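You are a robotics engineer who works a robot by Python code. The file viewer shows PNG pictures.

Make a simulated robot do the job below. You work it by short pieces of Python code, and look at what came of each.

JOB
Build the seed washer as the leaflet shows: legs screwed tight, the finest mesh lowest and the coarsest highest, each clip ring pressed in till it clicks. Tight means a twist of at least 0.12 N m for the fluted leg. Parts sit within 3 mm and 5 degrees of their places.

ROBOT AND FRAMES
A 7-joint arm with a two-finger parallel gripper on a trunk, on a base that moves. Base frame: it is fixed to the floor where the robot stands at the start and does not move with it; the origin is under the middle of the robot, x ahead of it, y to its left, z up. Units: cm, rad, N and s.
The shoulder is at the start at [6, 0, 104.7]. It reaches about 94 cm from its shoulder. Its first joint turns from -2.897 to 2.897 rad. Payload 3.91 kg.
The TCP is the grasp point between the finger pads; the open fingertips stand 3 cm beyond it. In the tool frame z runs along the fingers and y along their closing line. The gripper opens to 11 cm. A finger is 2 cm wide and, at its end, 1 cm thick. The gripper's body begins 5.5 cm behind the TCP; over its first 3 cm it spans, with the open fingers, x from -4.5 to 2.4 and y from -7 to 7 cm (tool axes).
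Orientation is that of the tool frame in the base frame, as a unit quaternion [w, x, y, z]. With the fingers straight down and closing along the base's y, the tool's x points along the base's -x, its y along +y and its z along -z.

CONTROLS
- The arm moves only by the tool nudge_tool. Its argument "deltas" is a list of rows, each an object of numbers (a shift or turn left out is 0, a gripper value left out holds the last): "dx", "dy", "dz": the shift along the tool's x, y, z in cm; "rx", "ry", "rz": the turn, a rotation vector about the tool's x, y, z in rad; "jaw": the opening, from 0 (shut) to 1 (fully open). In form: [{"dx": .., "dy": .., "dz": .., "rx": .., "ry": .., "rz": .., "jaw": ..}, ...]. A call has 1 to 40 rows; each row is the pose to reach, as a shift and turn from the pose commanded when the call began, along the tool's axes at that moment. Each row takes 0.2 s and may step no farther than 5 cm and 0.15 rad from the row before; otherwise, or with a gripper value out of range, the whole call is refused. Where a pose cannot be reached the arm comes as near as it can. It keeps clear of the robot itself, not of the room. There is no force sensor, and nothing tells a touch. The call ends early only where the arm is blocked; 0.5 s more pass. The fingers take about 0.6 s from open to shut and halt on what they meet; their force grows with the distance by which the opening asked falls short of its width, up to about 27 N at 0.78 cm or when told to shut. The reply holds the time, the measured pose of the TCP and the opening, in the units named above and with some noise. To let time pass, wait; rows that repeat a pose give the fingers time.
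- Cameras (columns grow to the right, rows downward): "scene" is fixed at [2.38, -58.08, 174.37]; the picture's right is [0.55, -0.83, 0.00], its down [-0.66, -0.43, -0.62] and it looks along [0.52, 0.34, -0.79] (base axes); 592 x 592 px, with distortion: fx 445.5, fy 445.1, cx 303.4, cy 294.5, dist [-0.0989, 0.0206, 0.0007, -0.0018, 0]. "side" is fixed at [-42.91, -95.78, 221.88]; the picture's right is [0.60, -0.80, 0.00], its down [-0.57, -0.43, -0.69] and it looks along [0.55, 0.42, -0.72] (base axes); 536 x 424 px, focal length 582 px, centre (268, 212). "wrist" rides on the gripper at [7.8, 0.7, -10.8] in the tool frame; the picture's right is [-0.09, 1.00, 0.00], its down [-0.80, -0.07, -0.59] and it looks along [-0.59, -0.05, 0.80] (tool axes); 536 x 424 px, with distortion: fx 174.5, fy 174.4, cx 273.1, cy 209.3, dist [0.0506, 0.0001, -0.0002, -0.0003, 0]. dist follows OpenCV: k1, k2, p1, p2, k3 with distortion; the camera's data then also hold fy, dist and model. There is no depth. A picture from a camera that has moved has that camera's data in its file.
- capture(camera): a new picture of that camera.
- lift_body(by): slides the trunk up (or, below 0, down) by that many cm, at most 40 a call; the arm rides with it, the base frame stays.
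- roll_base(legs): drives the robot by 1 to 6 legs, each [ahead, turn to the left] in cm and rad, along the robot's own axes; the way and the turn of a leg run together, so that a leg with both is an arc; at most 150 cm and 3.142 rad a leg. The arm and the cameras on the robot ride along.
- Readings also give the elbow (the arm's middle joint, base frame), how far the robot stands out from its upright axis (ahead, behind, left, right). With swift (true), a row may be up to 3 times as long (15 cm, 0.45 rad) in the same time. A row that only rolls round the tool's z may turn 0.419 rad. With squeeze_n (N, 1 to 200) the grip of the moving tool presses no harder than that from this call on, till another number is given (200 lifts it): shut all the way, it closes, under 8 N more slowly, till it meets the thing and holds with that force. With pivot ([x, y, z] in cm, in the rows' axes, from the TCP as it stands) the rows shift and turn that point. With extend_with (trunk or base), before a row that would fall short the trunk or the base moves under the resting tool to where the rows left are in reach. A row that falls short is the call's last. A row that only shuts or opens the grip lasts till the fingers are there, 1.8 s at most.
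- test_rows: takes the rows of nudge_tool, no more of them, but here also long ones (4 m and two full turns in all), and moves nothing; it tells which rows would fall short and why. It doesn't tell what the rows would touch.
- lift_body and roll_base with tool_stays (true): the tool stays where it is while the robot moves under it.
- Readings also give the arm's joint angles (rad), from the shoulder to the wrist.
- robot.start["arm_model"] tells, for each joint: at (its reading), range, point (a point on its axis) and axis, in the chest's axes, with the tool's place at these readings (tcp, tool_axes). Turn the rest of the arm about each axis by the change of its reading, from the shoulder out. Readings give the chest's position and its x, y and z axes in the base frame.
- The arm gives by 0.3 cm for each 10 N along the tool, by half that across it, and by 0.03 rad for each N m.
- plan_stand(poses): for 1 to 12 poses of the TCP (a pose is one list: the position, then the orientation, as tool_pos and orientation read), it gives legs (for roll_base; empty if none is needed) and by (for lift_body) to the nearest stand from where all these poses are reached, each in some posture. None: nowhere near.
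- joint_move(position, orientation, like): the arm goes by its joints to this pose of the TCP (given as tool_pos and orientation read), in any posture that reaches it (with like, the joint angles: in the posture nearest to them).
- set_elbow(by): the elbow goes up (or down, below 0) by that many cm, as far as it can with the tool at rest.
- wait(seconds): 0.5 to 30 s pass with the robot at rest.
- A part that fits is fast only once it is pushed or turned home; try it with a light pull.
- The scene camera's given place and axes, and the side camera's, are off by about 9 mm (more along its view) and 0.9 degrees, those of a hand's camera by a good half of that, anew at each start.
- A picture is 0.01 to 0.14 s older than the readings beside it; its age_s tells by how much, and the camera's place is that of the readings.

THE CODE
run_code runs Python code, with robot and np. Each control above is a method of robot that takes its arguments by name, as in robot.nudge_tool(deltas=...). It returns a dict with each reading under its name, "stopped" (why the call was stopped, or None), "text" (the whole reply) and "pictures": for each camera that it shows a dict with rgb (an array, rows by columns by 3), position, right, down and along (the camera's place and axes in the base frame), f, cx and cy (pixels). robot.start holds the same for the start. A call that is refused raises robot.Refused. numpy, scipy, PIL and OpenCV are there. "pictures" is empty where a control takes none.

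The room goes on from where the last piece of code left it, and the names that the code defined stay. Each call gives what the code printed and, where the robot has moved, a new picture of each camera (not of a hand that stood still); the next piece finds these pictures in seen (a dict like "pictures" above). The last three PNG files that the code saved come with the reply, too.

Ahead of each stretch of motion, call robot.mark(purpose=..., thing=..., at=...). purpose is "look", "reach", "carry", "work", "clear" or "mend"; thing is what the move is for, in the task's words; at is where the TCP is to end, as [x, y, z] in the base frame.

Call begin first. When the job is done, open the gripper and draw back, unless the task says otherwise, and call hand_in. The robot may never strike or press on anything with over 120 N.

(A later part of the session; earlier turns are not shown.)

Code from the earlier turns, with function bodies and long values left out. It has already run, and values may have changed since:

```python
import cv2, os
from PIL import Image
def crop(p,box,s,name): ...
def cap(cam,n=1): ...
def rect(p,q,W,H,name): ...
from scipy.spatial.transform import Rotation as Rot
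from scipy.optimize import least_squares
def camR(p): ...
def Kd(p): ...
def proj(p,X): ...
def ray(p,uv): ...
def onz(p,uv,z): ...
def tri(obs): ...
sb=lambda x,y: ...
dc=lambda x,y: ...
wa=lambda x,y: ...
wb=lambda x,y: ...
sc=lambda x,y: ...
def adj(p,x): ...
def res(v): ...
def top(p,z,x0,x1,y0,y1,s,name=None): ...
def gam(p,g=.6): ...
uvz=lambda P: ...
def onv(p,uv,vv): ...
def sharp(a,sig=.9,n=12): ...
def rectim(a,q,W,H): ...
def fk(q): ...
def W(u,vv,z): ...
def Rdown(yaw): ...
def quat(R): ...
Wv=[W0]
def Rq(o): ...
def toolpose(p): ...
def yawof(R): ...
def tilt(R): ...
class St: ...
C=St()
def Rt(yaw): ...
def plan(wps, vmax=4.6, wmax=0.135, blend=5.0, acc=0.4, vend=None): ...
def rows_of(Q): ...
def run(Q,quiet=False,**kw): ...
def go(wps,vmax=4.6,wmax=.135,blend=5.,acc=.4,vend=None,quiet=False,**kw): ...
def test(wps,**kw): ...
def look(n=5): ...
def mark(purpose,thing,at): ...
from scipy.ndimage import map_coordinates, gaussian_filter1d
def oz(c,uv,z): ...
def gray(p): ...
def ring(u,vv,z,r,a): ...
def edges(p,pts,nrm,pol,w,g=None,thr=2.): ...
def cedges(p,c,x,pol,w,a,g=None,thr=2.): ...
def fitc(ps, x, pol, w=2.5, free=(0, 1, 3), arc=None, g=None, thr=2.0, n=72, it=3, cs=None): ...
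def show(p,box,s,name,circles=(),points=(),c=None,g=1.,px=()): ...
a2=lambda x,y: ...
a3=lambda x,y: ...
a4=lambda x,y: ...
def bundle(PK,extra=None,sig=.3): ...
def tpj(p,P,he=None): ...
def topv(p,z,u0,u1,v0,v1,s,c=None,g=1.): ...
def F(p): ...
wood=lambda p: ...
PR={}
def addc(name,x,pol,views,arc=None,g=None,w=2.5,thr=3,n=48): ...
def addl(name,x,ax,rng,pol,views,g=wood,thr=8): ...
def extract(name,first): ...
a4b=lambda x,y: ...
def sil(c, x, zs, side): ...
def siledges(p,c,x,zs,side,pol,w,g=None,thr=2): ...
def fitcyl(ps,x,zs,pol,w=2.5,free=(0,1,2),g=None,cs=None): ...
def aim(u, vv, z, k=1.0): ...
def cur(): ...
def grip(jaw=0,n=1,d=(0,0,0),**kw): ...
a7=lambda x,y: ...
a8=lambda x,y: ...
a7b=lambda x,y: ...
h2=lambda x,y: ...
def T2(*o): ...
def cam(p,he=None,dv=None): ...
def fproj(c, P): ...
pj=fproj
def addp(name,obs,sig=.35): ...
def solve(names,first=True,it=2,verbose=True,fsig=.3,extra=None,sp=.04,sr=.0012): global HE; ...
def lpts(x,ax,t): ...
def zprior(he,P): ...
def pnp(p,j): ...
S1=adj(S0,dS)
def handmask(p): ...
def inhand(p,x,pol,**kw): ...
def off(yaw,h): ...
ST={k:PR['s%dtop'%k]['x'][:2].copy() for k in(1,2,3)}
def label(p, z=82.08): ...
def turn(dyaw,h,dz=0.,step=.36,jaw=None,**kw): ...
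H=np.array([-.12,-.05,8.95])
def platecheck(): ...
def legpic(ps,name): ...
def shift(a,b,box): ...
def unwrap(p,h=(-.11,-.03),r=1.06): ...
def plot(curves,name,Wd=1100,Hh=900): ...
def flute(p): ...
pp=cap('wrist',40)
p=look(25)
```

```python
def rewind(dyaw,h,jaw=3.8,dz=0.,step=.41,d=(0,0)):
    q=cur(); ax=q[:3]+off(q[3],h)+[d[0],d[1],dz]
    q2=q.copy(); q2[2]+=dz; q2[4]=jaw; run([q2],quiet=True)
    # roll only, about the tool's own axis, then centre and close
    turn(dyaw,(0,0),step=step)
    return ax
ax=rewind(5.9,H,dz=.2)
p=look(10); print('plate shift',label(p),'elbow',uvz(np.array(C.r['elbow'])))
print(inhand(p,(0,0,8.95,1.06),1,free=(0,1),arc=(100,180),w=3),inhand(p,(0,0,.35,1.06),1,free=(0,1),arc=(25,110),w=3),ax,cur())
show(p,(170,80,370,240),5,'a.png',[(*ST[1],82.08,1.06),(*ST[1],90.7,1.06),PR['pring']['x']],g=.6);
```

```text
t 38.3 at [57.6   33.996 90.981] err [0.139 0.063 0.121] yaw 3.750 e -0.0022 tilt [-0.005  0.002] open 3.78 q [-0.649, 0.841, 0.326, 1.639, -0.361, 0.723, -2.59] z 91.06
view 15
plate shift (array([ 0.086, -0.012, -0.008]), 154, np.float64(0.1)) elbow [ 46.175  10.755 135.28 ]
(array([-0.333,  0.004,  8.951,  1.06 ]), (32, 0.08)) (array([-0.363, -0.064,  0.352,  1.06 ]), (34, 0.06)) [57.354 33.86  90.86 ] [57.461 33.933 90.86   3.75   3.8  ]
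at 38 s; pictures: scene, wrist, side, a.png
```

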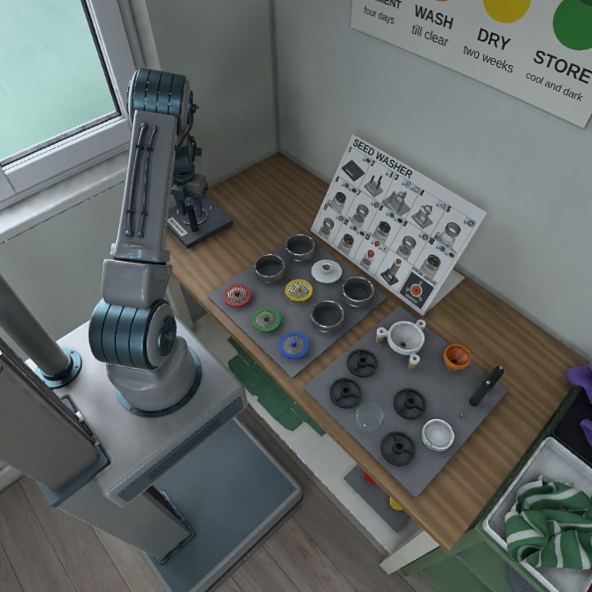

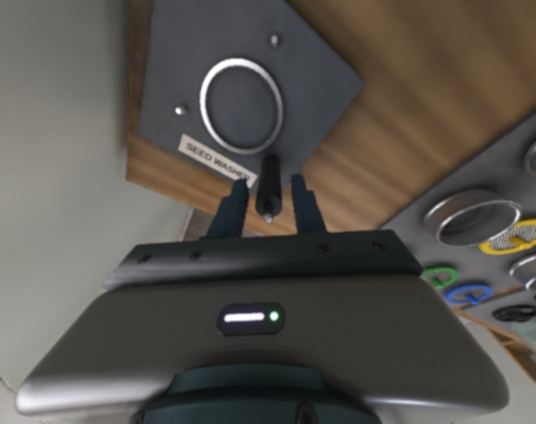

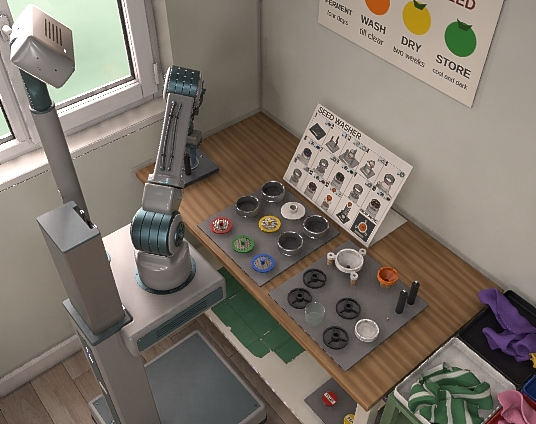

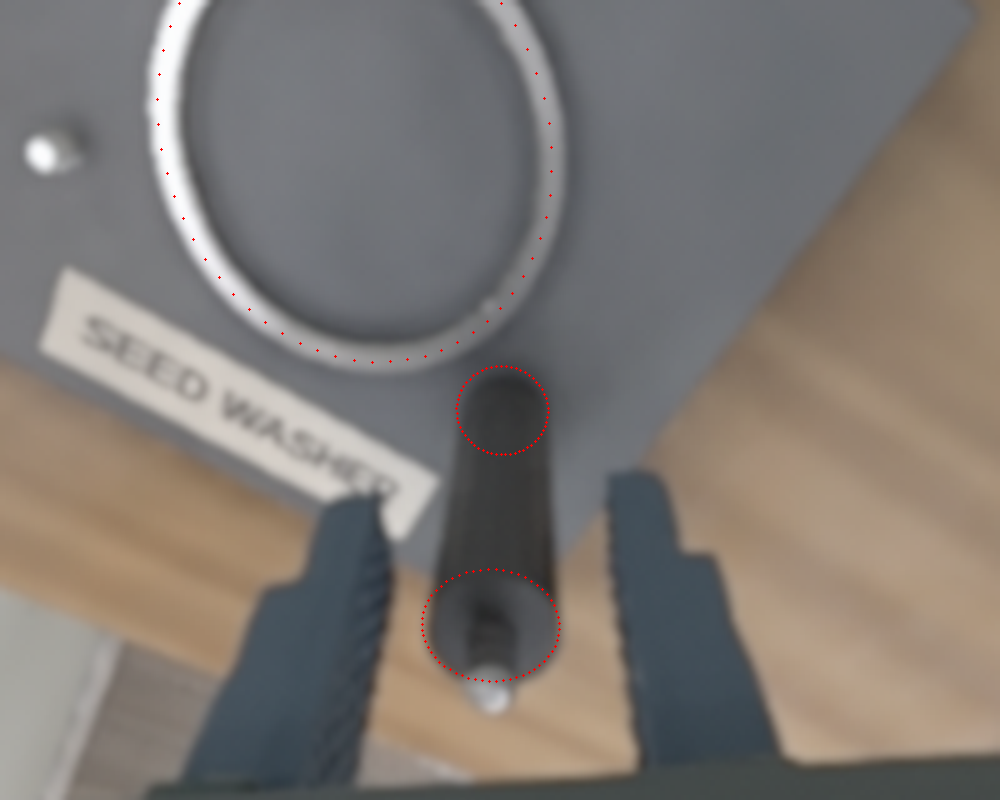

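```python
d=off(C.yaw,np.array([-.33,-.02])); q=cur(); q[:3]+=d; q1=q.copy(); q1[4]=3.0; q2=q.copy(); q2[4]=0
run([q1,q2]); pa=look(20)
print(inhand(pa,(0,0,8.95,1.06),1,free=(0,1),arc=(100,180),w=3),inhand(pa,(0,0,.35,1.06),1,free=(0,1),arc=(25,60),w=3))
turn(-2.36,(0,0),dz=-.25,step=.3)
p=look(25); print('plate shift',label(p))
print(inhand(p,(0,0,8.95,1.06),1,free=(0,1),arc=(100,180),w=3),inhand(p,(0,0,.35,1.06),1,free=(0,1),arc=(25,60),w=3))
s,d=platecheck()
plot([np.clip(flute(q),-.02,.02)-.03*i for i,q in enumerate([pa,p])],'a.png',Hh=400)
```

```text
t 39.0 at [57.329 33.967 90.97 ] err [0.15  0.206 0.111] yaw 3.750 e 0.0004 tilt [-0.004  0.002] open 2.07 q [-0.649, 0.838, 0.326, 1.648, -0.365, 0.717, -2.588] chest z 112.7
view 16
(array([-0.215,  0.021,  8.95 ,  1.06 ]), (32, 0.08)) (array([-0.266, -0.035,  0.351,  1.06 ]), (14, 0.05))
t 41.2 at [57.357 33.706 90.877] err [ 0.178 -0.055  0.267] yaw 1.390 e -0.0044 tilt [0.005 0.001] open 2.07 q [-1.052, 0.826, -0.244, 1.655, 0.278, 0.693, -0.707] z 90.84
view 17
plate shift (array([ 0.119, -0.076, -0.005]), 100, np.float64(0.05))
(array([-0.223, -0.032,  8.951,  1.06 ]), (32, 0.1)) (array([-0.438,  0.047,  0.35 ,  1.06 ]), (14, 0.12))
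scene BR [-0.21, 0.18] FR [-0.21, 0.1] label [-0.08, 0.05] | side BR [-0.22, 0.16] ref [0.02, 0.0]
at 41 s; pictures: scene, wrist, side, a.png
```

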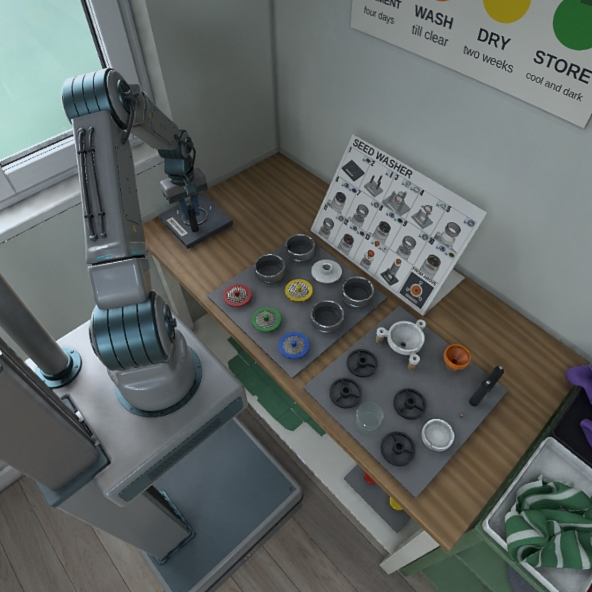

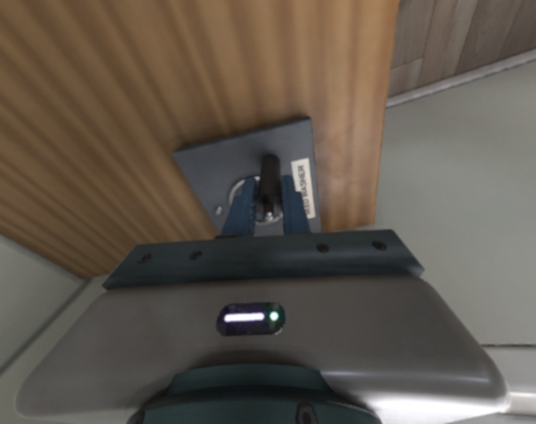

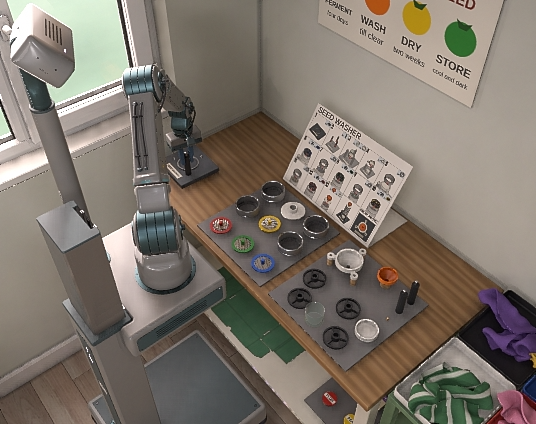

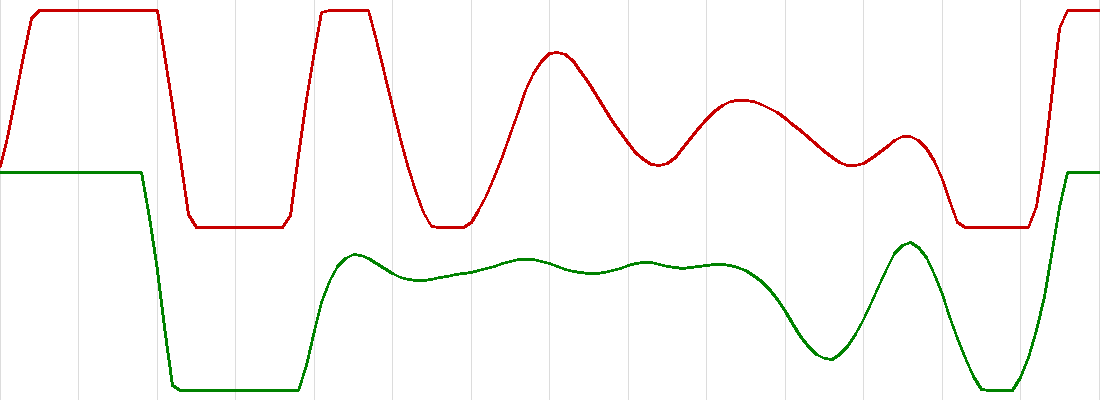

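```python
H=np.array([-.2,0,8.95])
turn(-3.92,H,dz=-.1,step=.33)
p=look(25); print('plate shift',label(p))
print(inhand(p,(0,0,8.95,1.06),1,free=(0,1),arc=(100,180),w=3),inhand(p,(0,0,.35,1.06),1,free=(0,1),arc=(25,60),w=3))
s,d=platecheck()
plot([np.clip(flute(q),-.02,.02)-.03*i for i,q in enumerate([pa,p])],'a.png',Hh=400)
legpic([pa,Wv[-2],p],'b.png')
```

```text
t 44.1 at [57.498 34.057 90.847] err [ 0.119 -0.015  0.337] yaw -2.530 e -0.0049 tilt [-0.004 -0.002] open 2.07 q [-1.524, 1.129, -1.025, 1.639, 1.096, 1.052, 2.686] z 90.74
view 18
plate shift (array([ 0.107,  0.077, -0.011]), 126, np.float64(0.05))
(array([-0.232, -0.01 ,  8.951,  1.06 ]), (32, 0.1)) (array([-0.255, -0.028,  0.351,  1.06 ]), (14, 0.06))
scene BR [-0.26, 0.22] FR [-0.32, 0.11] label [-0.13, 0.06] | side BR [-0.15, 0.16] ref [0.01, -0.01]
at 44 s; pictures: scene, wrist, side, a.png, b.png
```

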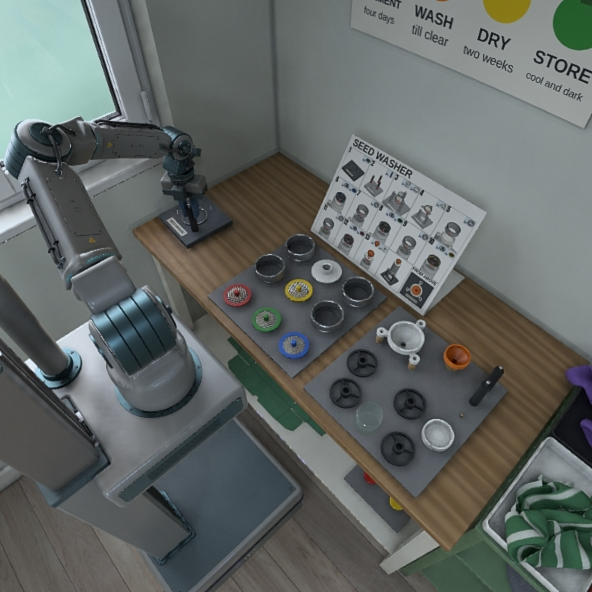

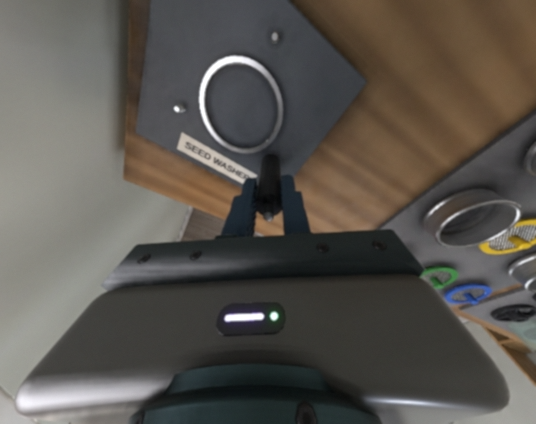

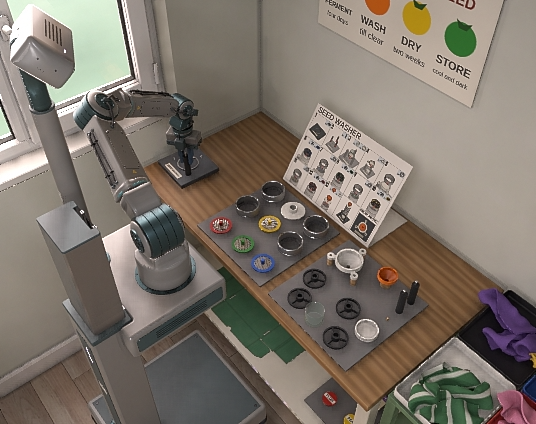

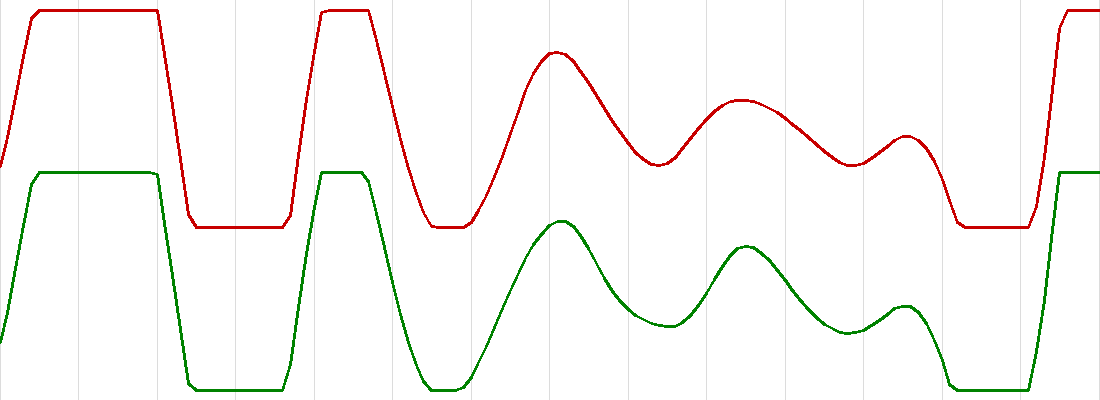

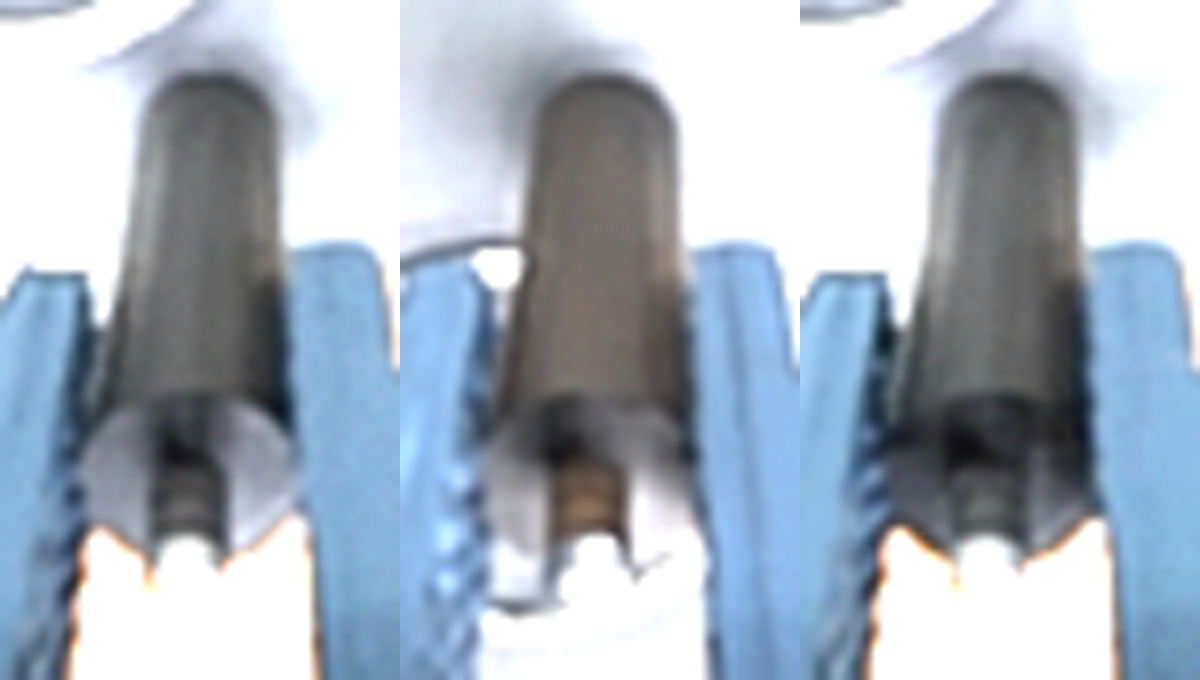

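```python
def hpass(p):
    if 'hp' not in p:
        g=np.log(gray(p).astype(float)+10); p['hp']=cv2.GaussianBlur(g,(0,0),.6)-cv2.GaussianBlur(g,(0,0),3)
    return p['hp']
def relpose(a,b,z=82.1,box=(51.5,69,29.5,47.5),free=(0,1,2,5),hole=()):
    # correction of view b's pose so that the plate looks as in view a
    g=np.mgrid[box[0]:box[1]:.12,box[2]:box[3]:.12].reshape(2,-1).T; G=np.c_[g,np.full(len(g),z)]
    ua=pj(cam(a),G); ub=pj(cam(b,dv=np.zeros(6)),G); ok=np.ones(len(G),bool)
    for p,uv in((a,ua),(b,ub)):
        m=handmask(p).astype(np.uint8); m[145:,252:288]=1; m=cv2.dilate(m,np.ones((9,9)))
        ok&=(uv[:,0]>3)&(uv[:,1]>3)&(uv[:,0]<532)&(uv[:,1]<420); ok&=m[np.clip(uv[:,1].astype(int),0,423),np.clip(uv[:,0].astype(int),0,535)]==0
    G=G[ok]; A=map_coordinates(hpass(a),ua[ok].T[::-1],order=1); free=list(free)
    def f(y):
        dv=np.zeros(6); dv[free]=y[1:]-1
        return map_coordinates(hpass(b),pj(cam(b,dv=dv),G).T[::-1],order=1)*y[0]-A
    s=least_squares(f,np.ones(len(free)+1),loss='soft_l1',f_scale=.02,diff_step=1e-4); dv=np.zeros(6); dv[free]=s.x[1:]-1
    return uvz(b['tp']+dv[:3])-uvz(a['tp']+a.get('dv',np.zeros(6))[:3]),dv[3:].round(4),round(float(np.median(abs(s.fun))),4)
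for i in(9,10,14,15,16,18): print(i,uvz(Wv[i]['tp']),relpose(Wv[16],Wv[i]))
```

```text
9 [57.65  34.072 92.467] (array([0.205, 0.063, 1.607]), array([ 0.   ,  0.   , -0.004]), 0.005)
10 [57.639 34.012 91.724] (array([0.093, 0.132, 0.878]), array([ 0.   ,  0.   , -0.004]), 0.0047)
14 [57.283 34.012 90.936] (array([-0.05 ,  0.01 ,  0.051]), array([0.   , 0.   , 0.009]), 0.0078)
15 [57.6   33.996 90.981] (array([0.14 , 0.067, 0.062]), array([0., 0., 0.]), 0.0038)
16 [57.329 33.967 90.97 ] (array([0., 0., 0.]), array([0., 0., 0.]), 0.0)
18 [57.498 34.057 90.847] (array([ 0.017,  0.028, -0.098]), array([0.   , 0.   , 0.004]), 0.0032)
at 44 s; pictures: none, as the robot has not moved
```

```python
_rows_of=rows_of
def rows_of(Q):
    rows=_rows_of(Q)
    if np.linalg.norm(Rot.from_matrix(Rt(C.yaw).T@C.R).as_rotvec())<1e-6:
        for r,q in zip(rows,Q): r.update(rx=0.,ry=0.,rz=float(C.yaw-q[3]))
    return rows
def ramp(total,step):
    n=1
    while True:
        k=np.arange(n); sp=np.minimum(1,np.minimum((k+1)*.5,(n-k)*.5))
        if sp.sum()*step>=abs(total): return np.cumsum(sp)/sp.sum()
        n+=1
def regrip(pos,yaw,jaw=3.8,close=True,**kw):
    q=cur(); Q=[np.r_[q[:2],pos[2],q[3],jaw]]
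    for f in ramp(yaw-q[3],.41): Q.append(np.r_[q[:2]+(np.array(pos[:2])-q[:2])*f,pos[2],q[3]+(yaw-q[3])*f,jaw])
    if close: Q+=[np.r_[pos,yaw,jaw-.8],np.r_[pos,yaw,0]]
    return run(Q,**kw)
def screw(dyaw,h,dz,step=.36,**kw):
    q=cur(); ax=q[:3]+off(q[3],h)
    return run([np.r_[ax-off(q[3]+dyaw*f,h)+[0,0,dz*f],q[3]+dyaw*f,0] for f in ramp(dyaw,step)],**kw)
def leginfo(p):
    a=inhand(p,(0,0,8.95,1.06),1,free=(0,1),arc=(100,180),w=3)[0]
    try: b=inhand(p,(0,0,.35,1.06),1,free=(0,1),arc=(25,60),w=3)[0]
    except Exception: b=a*np.nan
    print('foot',a[:2],'top',b[:2],'rel',relpose(Wv[16],p)); return a,b
regrip((57.2,33.8,90.62),3.75); pa=look(20); a,b=leginfo(pa)
screw(-6.28,np.clip([a[0],0],-.25,.25),-.2); p=look(20); leginfo(p)
s,d=platecheck()
plot([np.clip(flute(q),-.02,.02)-.03*i for i,q in enumerate([pa,p])],'a.png',Hh=400)
```

```text
t 49.1 at [57.196 33.922 90.793] err [-0.004  0.122  0.173] yaw 3.750 e 0.0012 tilt [-0.004  0.003] open 2.07 q [-0.654, 0.84, 0.319, 1.653, -0.367, 0.709, -2.585] chest z 112.66
view 19
foot [-0.112 -0.026] top [-0.176 -0.043] rel (array([-0.115, -0.108, -0.216]), array([ 0.   ,  0.   , -0.001]), 0.0037)
t 53.2 at [57.195 33.958 90.551] err [-0.005  0.158  0.131] yaw -2.530 e -0.0028 tilt [-0.001 -0.001] open 2.05 q [-1.532, 1.129, -1.028, 1.651, 1.105, 1.047, 2.674] chest z 112.53
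view 20
foot [-0.115 -0.033] top [-0.164 -0.042] rel (array([-0.132, -0.073, -0.288]), array([0.   , 0.   , 0.009]), 0.0043)
scene BR [-0.38, 0.4] FR [-0.64, 0.23] label [-0.42, 0.19] | side BR [-0.02, 0.21] ref [0.01, -0.01]
at 53 s; pictures: scene, wrist, side, a.png
```

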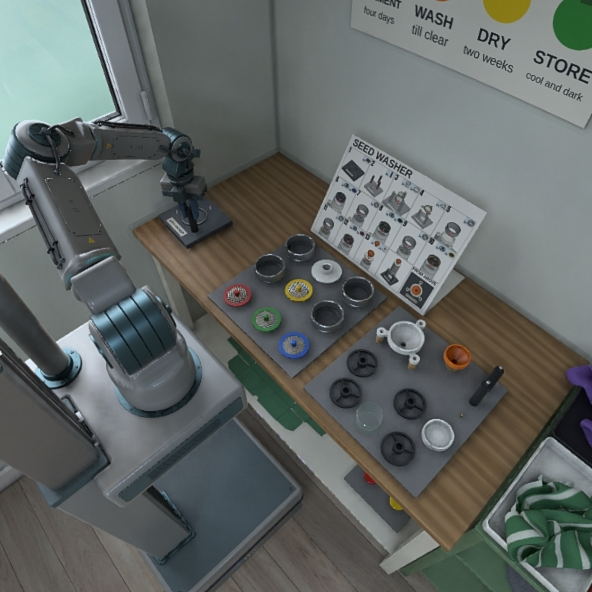

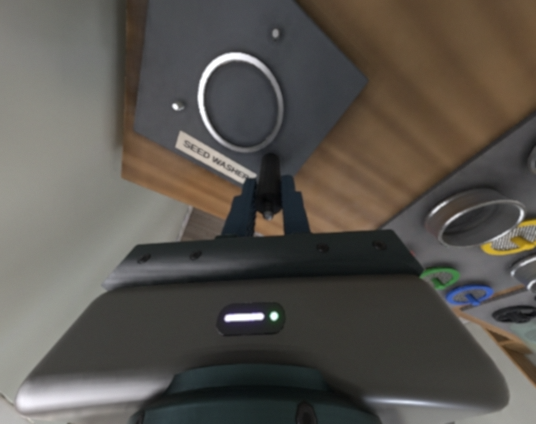

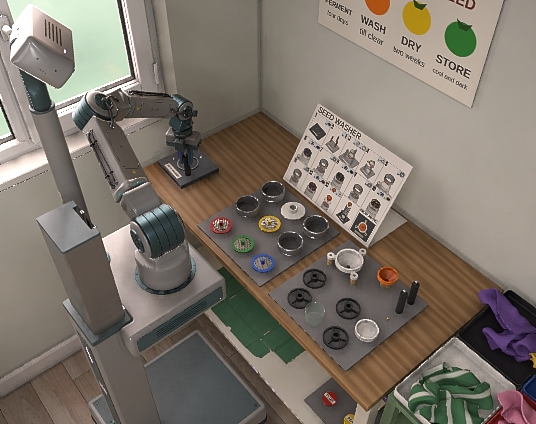

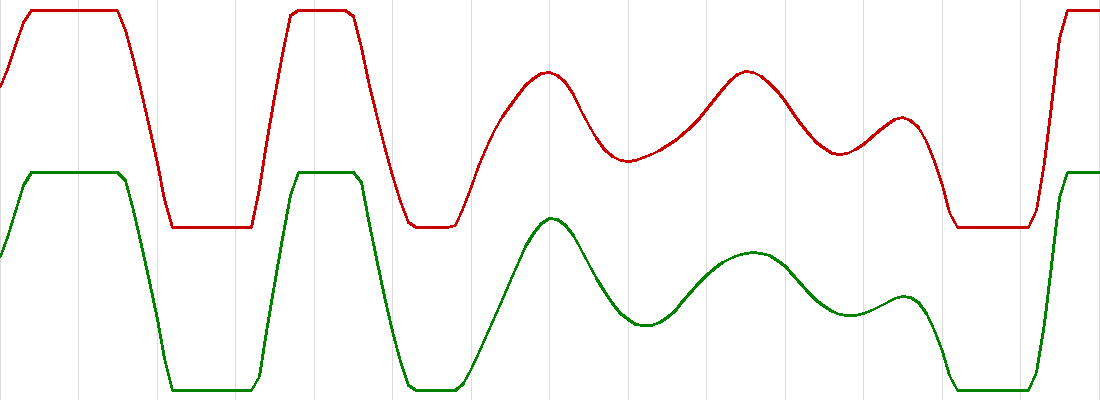

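```python
screw(-.225,(-.11,0),0,step=.12); p=look(25); leginfo(p)
s,d=platecheck()
plot([np.clip(flute(q),-.02,.02)-.03*i for i,q in enumerate([Wv[-3],Wv[-2],p])],'a.png',Hh=500)
legpic(Wv[-3:],'b.png')
```

```text
t 54.0 at [57.128 33.954 90.609] err [-0.084  0.175  0.189] yaw -2.755 e -0.0012 tilt [-0.001 -0.   ] open 2.05 q [-1.541, 1.145, -1.049, 1.651, 1.126, 1.066, 2.89] chest z 112.54
view 21
foot [-0.114 -0.026] top [-0.166 -0.057] rel (array([-0.148, -0.101, -0.297]), array([0.   , 0.   , 0.002]), 0.0063)
scene BR [-0.24, 0.35] FR [-0.65, 0.22] label [-0.43, 0.18] | side BR [-0.03, 0.25] ref [0.01, -0.0]
at 54 s; pictures: scene, wrist, side, a.png, b.png
```

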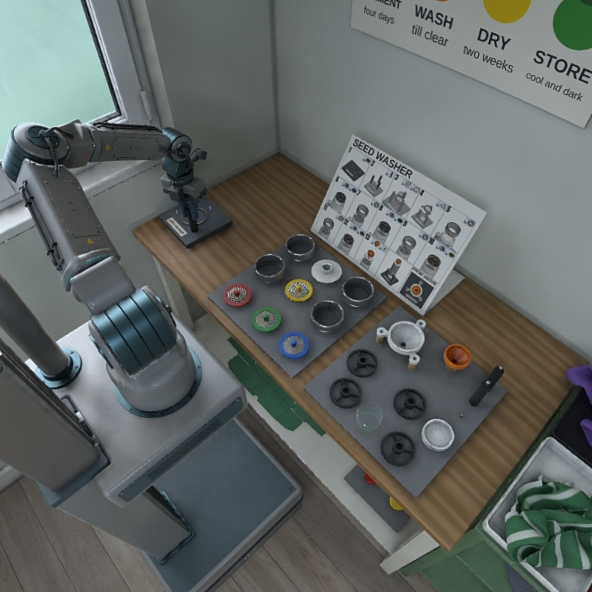

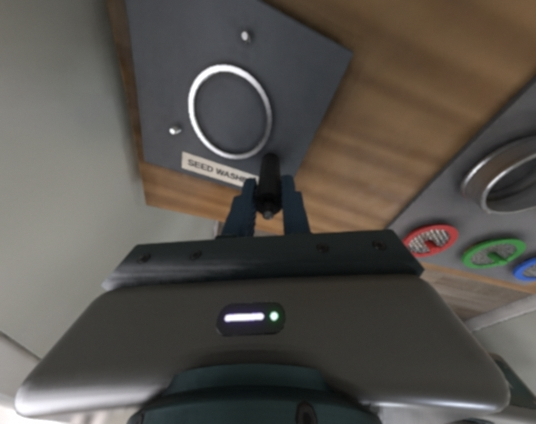

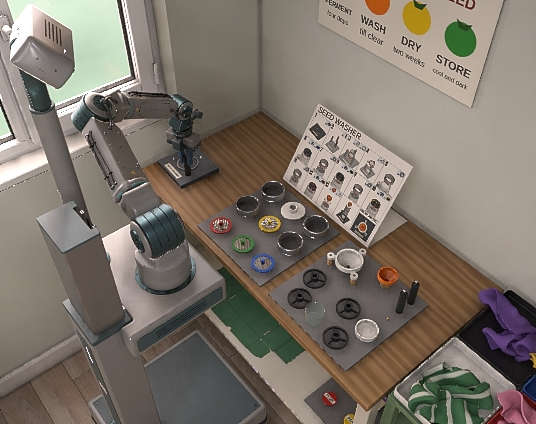

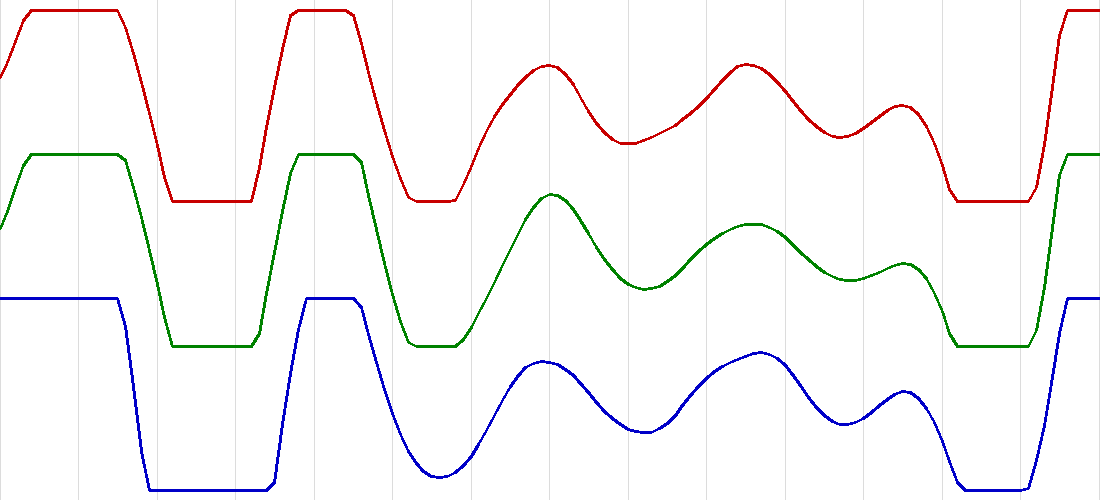

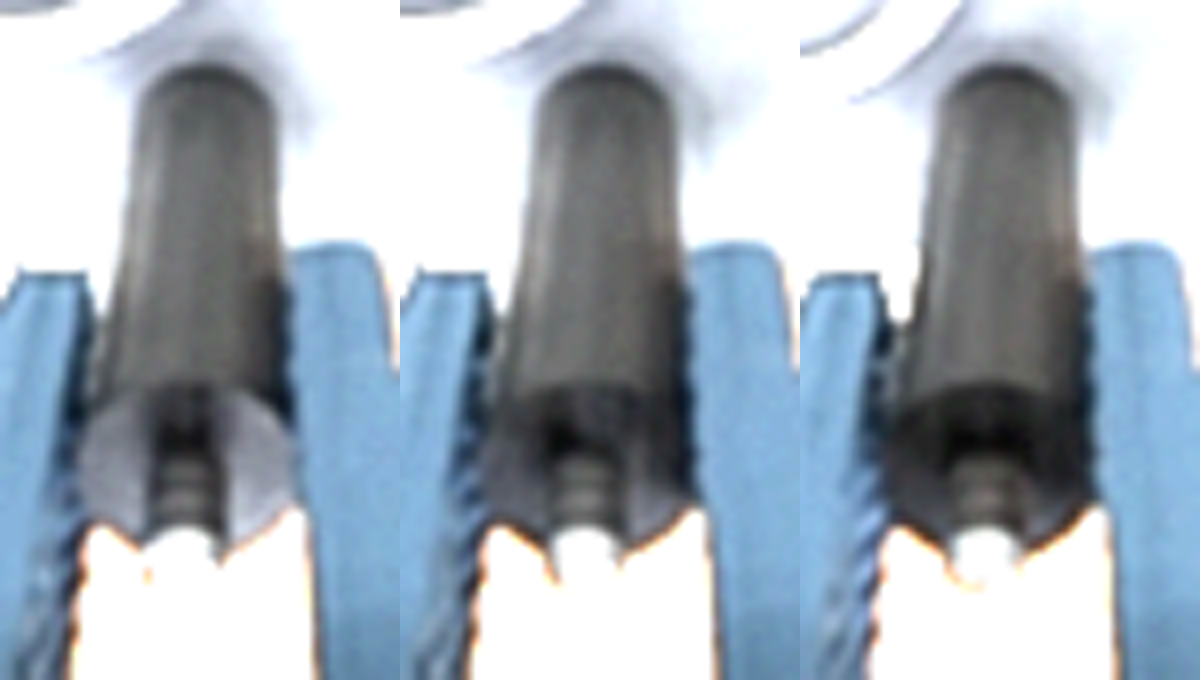

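```python
q=cur(); q[2]+=.4; run([q]); p=look(12); leginfo(p); s,d=platecheck()
```

```text
t 54.6 at [57.226 33.983 90.62 ] err [ 0.014  0.205 -0.2  ] yaw -2.755 e -0.0047 tilt [-0.003 -0.004] open 2.05 q [-1.543, 1.143, -1.051, 1.649, 1.122, 1.068, 2.894] chest z 112.74
view 22
foot [-0.105 -0.028] top [-0.167 -0.052] rel (array([-0.132, -0.071, -0.283]), array([ 0.   ,  0.   , -0.002]), 0.0062)
scene BR [-0.2, 0.19] FR [-0.46, 0.2] label [-0.26, 0.17] | side BR [-0.08, 0.15] ref [0.01, 0.0]
at 55 s; pictures: scene, wrist, side
```

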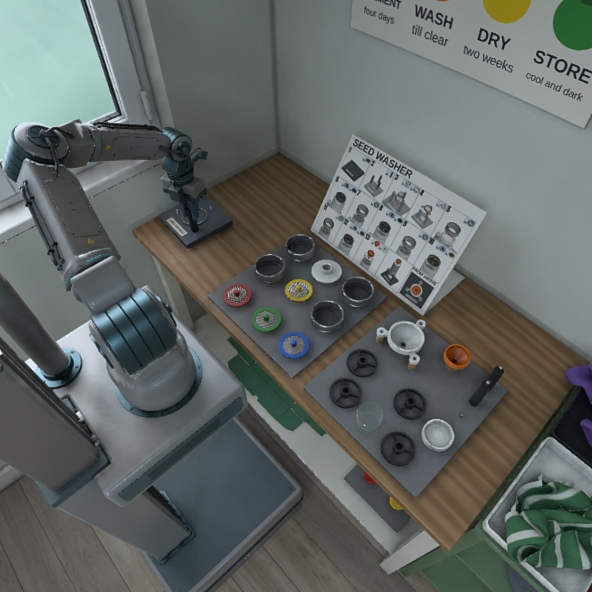

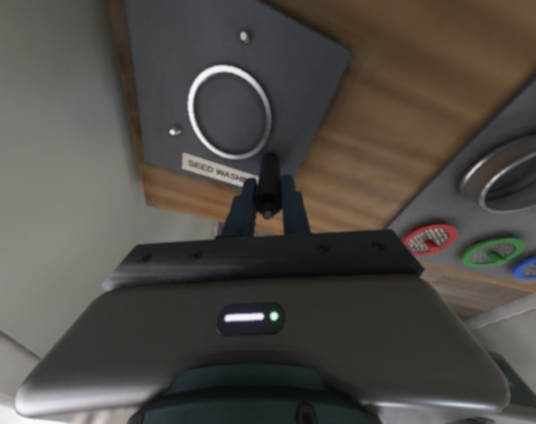

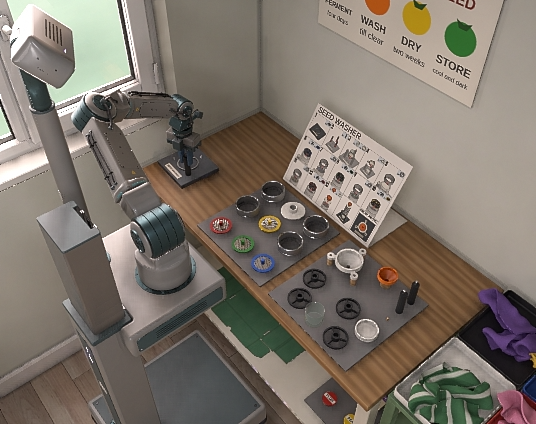

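```python
regrip((57.12,33.78,90.5),3.95); pa=look(20); a,b=leginfo(pa)
screw(-6.5,np.clip([a[0],0],-.25,.25),-.12); p=look(20); leginfo(p)
s,d=platecheck()
plot([np.clip(flute(q),-.02,.02)-.03*i for i,q in enumerate([pa,p])],'a.png',Hh=400)
```

```text
t 59.7 at [57.303 33.869 90.569] err [0.183 0.089 0.069] yaw 3.950 e -0.0042 tilt [-0.004  0.006] open 2.07 q [-0.63, 0.846, 0.354, 1.653, -0.401, 0.714, -2.754] chest z 112.77
view 23
foot [-0.196  0.012] top [-0.233 -0.047] rel (array([-0.067, -0.041, -0.294]), array([0.   , 0.   , 0.001]), 0.0062)
t 64.2 at [57.065 33.83  90.528] err [-0.082  0.083  0.148] yaw -2.550 e -0.0091 tilt [-0.001  0.   ] open 2.07 q [-1.534, 1.136, -1.03, 1.655, 1.115, 1.047, 2.698] chest z 112.85
view 24
foot [-0.174 -0.025] top [-0.214 -0.045] rel (array([-0.069, -0.055, -0.381]), array([0.   , 0.   , 0.006]), 0.0046)
scene BR [-0.25, 0.61] FR [-0.99, 0.58] label [-0.71, 0.43] | side BR [0.16, 0.43] ref [0.01, -0.01]
at 64 s; pictures: scene, wrist, side, a.png
```

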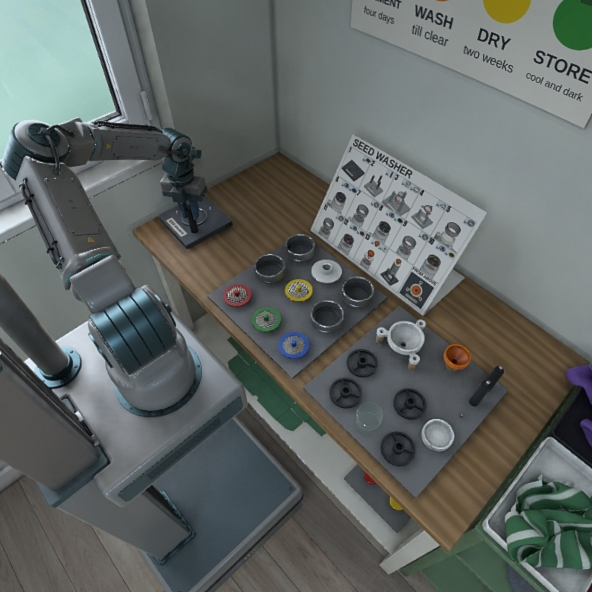

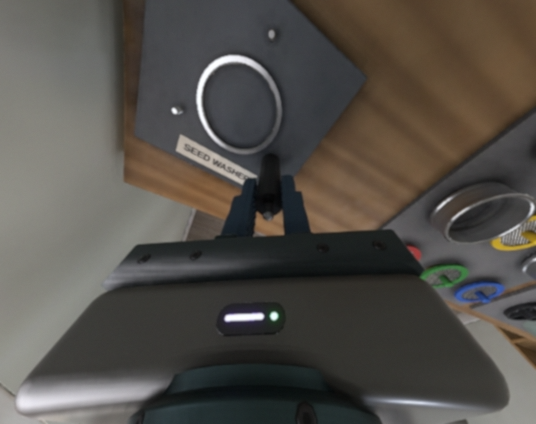

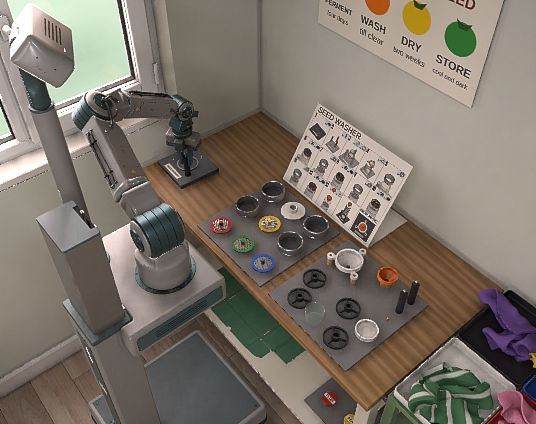

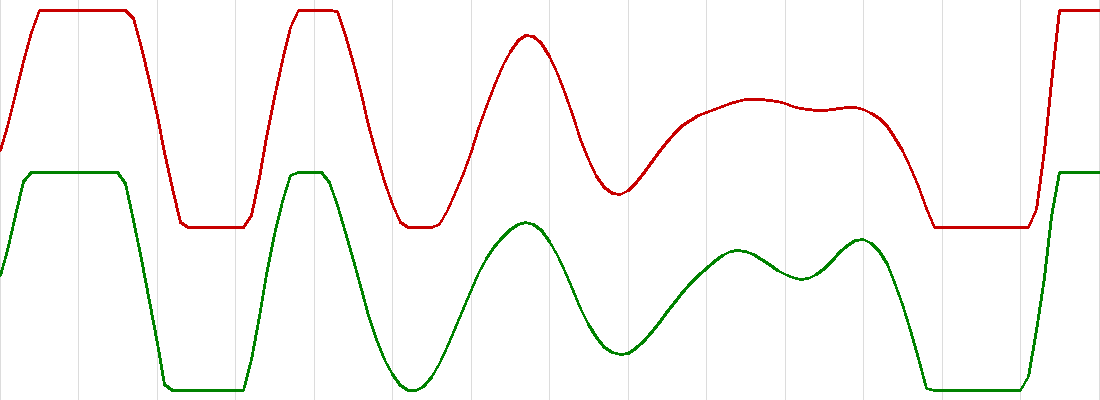

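```python
regrip((57.05,33.73,90.42),3.95); pa=look(20); a,b=leginfo(pa)
screw(-6.5,np.clip([a[0],0],-.25,.25),-.1); p=look(20); leginfo(p)
s,d=platecheck()
plot([np.clip(flute(q),-.02,.02)-.03*i for i,q in enumerate([pa,p])],'a.png',Hh=400)
```

```text
t 69.3 at [57.156 33.851 90.609] err [0.106 0.121 0.189] yaw 3.950 e -0.0027 tilt [-0.002  0.   ] open 2.07 q [-0.644, 0.846, 0.339, 1.653, -0.391, 0.712, -2.761] chest z 112.76
view 25
foot [-0.281 -0.031] top [-0.316 -0.041] rel (array([ 0.012,  0.053, -0.343]), array([0.   , 0.   , 0.009]), 0.0062)
t 73.7 at [57.19  33.932 90.497] err [0.106 0.243 0.177] yaw -2.550 e 0.0074 tilt [-0.001  0.002] open 2.1 q [-1.539, 1.14, -1.042, 1.653, 1.121, 1.059, 2.677] chest z 112.61
view 26
foot [-0.407 -0.018] top [-0.455 -0.041] rel (array([ 0.118,  0.081, -0.415]), array([0.   , 0.   , 0.021]), 0.0046)
scene BR [0.05, 0.83] FR [-1.41, 0.76] label [-0.76, 0.47] | side BR [0.16, 0.68] ref [0.03, 0.02]
at 74 s; pictures: scene, wrist, side, a.png
```

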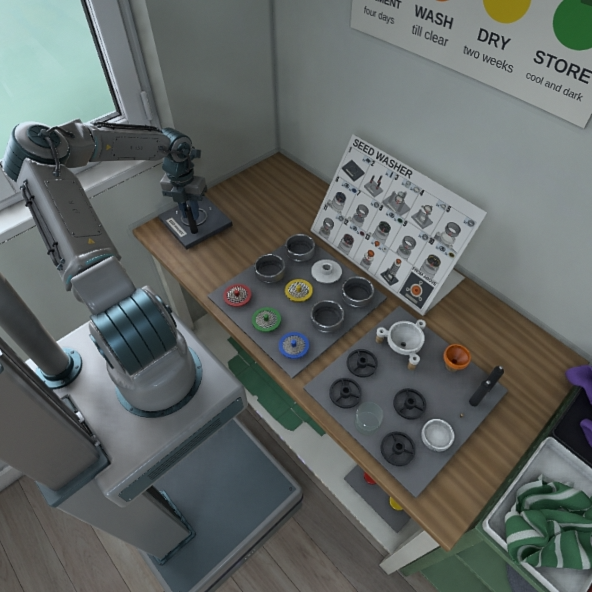

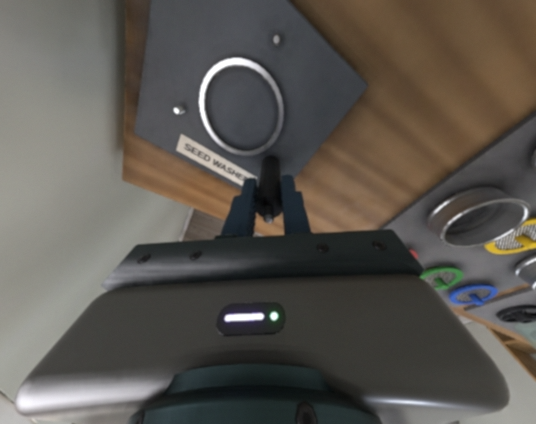

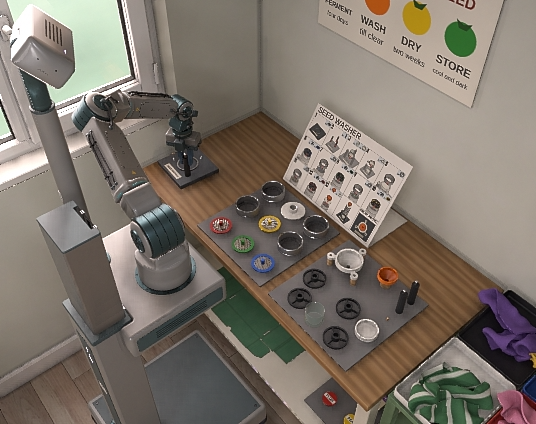

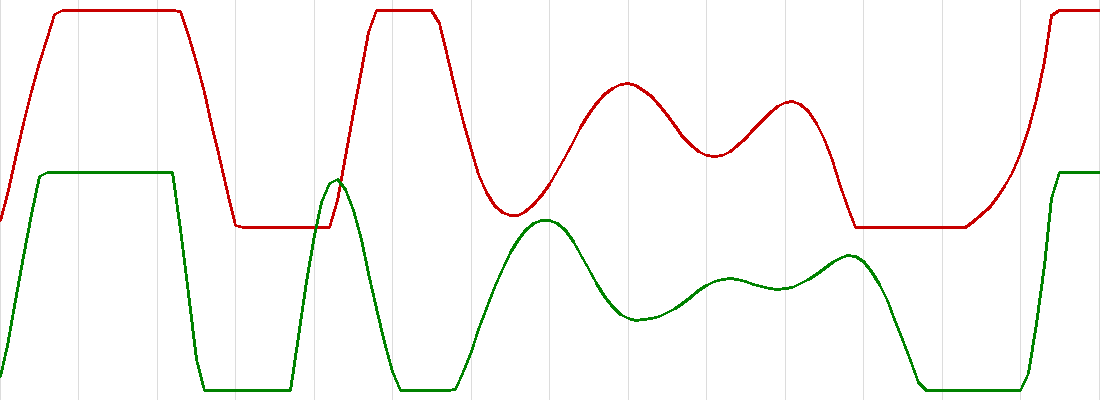

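```python
crop(gam(Wv[17],.8),(376,180,536,424),4,'a.png'); crop(gam(Wv[7],.8),(0,180,160,424),4,'b.png'); crop(gam(Wv[11],.8),(376,180,536,424),4,'c.png')
for i in(7,11,17): print(i,uvz(cam(Wv[i])['position']))
```

```text
7 [ 62.231  18.363 109.773]
11 [ 53.072  27.63  101.947]
17 [ 54.893  26.454 101.557]
at 74 s; pictures: a.png, b.png, c.png
```

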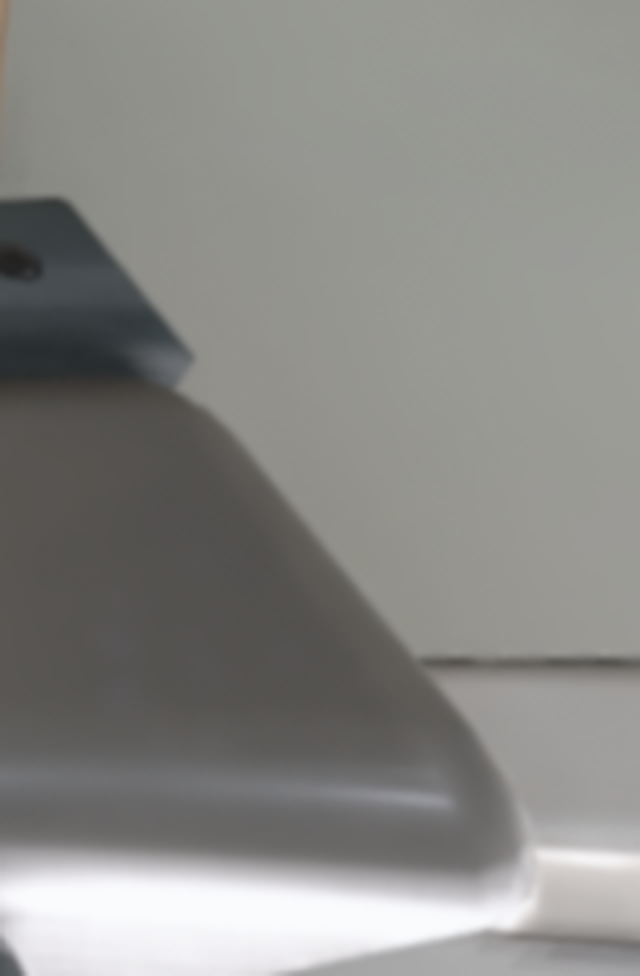

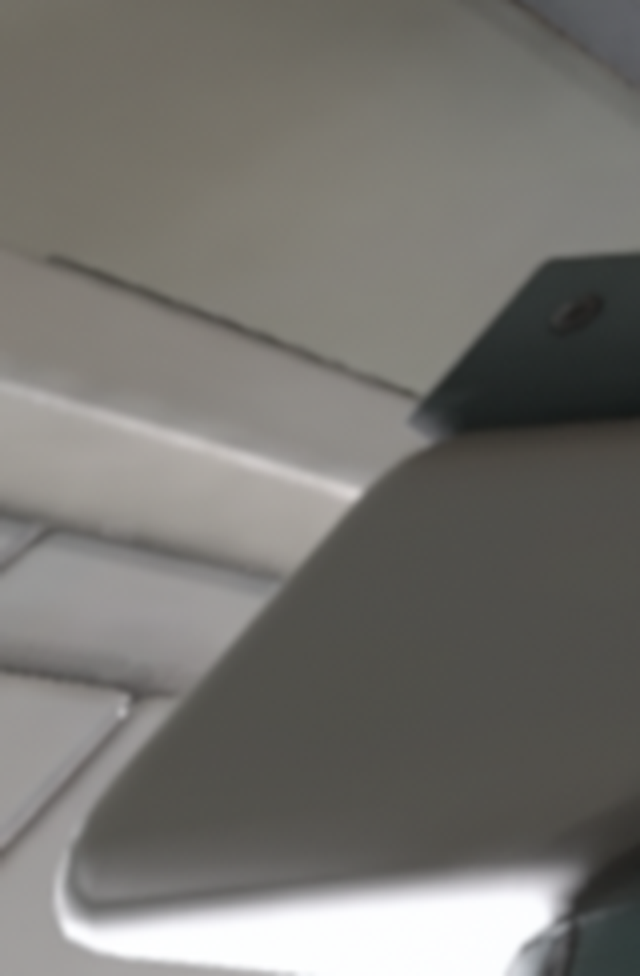

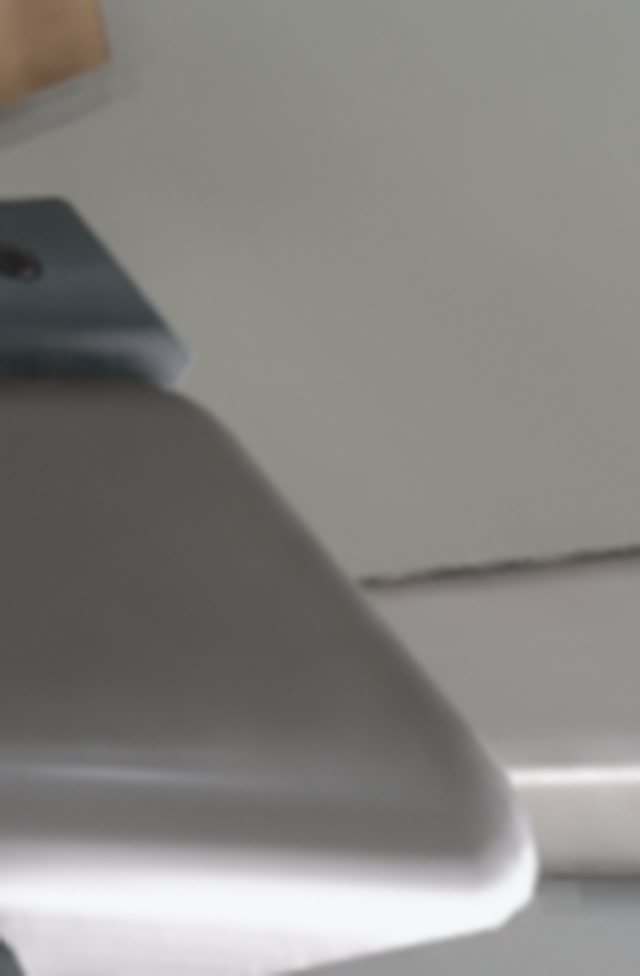

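```python
def lineu(obs):
    A=[];b=[]
    for c,uv in obs:
        r=uvz(ray(c,uv)[0]); o=uvz(c['position']); n=np.array([-r[2],r[1]]); n/=np.linalg.norm(n); A.append(n); b.append(n@o[1:])
    x=np.linalg.lstsq(np.array(A),np.array(b),rcond=None)[0]; return x,(np.array(A)@x-b).round(2)
rr=lambda x,y:(376+x/4-.5,180+y/4-.5); ll=lambda x,y:(x/4-.5,180+y/4-.5); ss_=lambda x,y:(130+x/12-.5,110+y/12-.5)
print('sill lower',lineu([(cam(Wv[17]),rr(540,662)),(cam(Wv[11]),rr(500,568)),(cam(Wv[7]),ll(230,325)),(S1,ss_(260,692))]))
print('sill upper',lineu([(cam(Wv[17]),rr(590,855)),(cam(Wv[11]),rr(570,775)),(cam(Wv[7]),ll(200,443)),(S1,ss_(60,655))]))
print('frame foot',lineu([(cam(Wv[17]),rr(590,935)),(cam(Wv[11]),rr(590,878)),(cam(Wv[7]),ll(150,548)),(S1,ss_(120,405))]))
print('reveal',uvz(onv(S1,ss_(582,420),50.8)))
# stud tops in the views with the plate still in place
ims=[]
for i,k in((8,1),(8,3),(8,2),(9,3),(12,3),(12,2),(13,3),(13,2),(17,2),(7,1),(7,2),(7,3)):
    uv=pj(cam(Wv[i]),np.r_[ST[k],82.6])[0].round().astype(int); box=(uv[0]-12,uv[1]-12,uv[0]+12,uv[1]+12)
    q=dict(Wv[i]); q['f32']=sharp(q['f32'],.8,6).astype(np.float32)
    im=show(q,box,12,'a.png',[(*ST[k],82.08,.3),(*ST[k],82.9,.3)],g=.7); cv2.putText(im,'%d s%d'%(i,k),(5,20),0,.6,(255,255,0),2); ims.append(im)
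Image.fromarray(np.vstack([np.hstack(ims[j:j+4]) for j in(0,4,8)])).save('a.png')
```

```text
sill lower (array([52.263, 94.694]), array([-0.02, -0.02,  0.07, -0.03]))
sill upper (array([52.968, 97.531]), array([-0.03, -0.04,  0.12, -0.05]))
frame foot (array([61.086, 97.7  ]), array([-0.  , -0.07,  0.12, -0.04]))
reveal [65.934 50.8   98.828]
at 74 s; pictures: a.png
```

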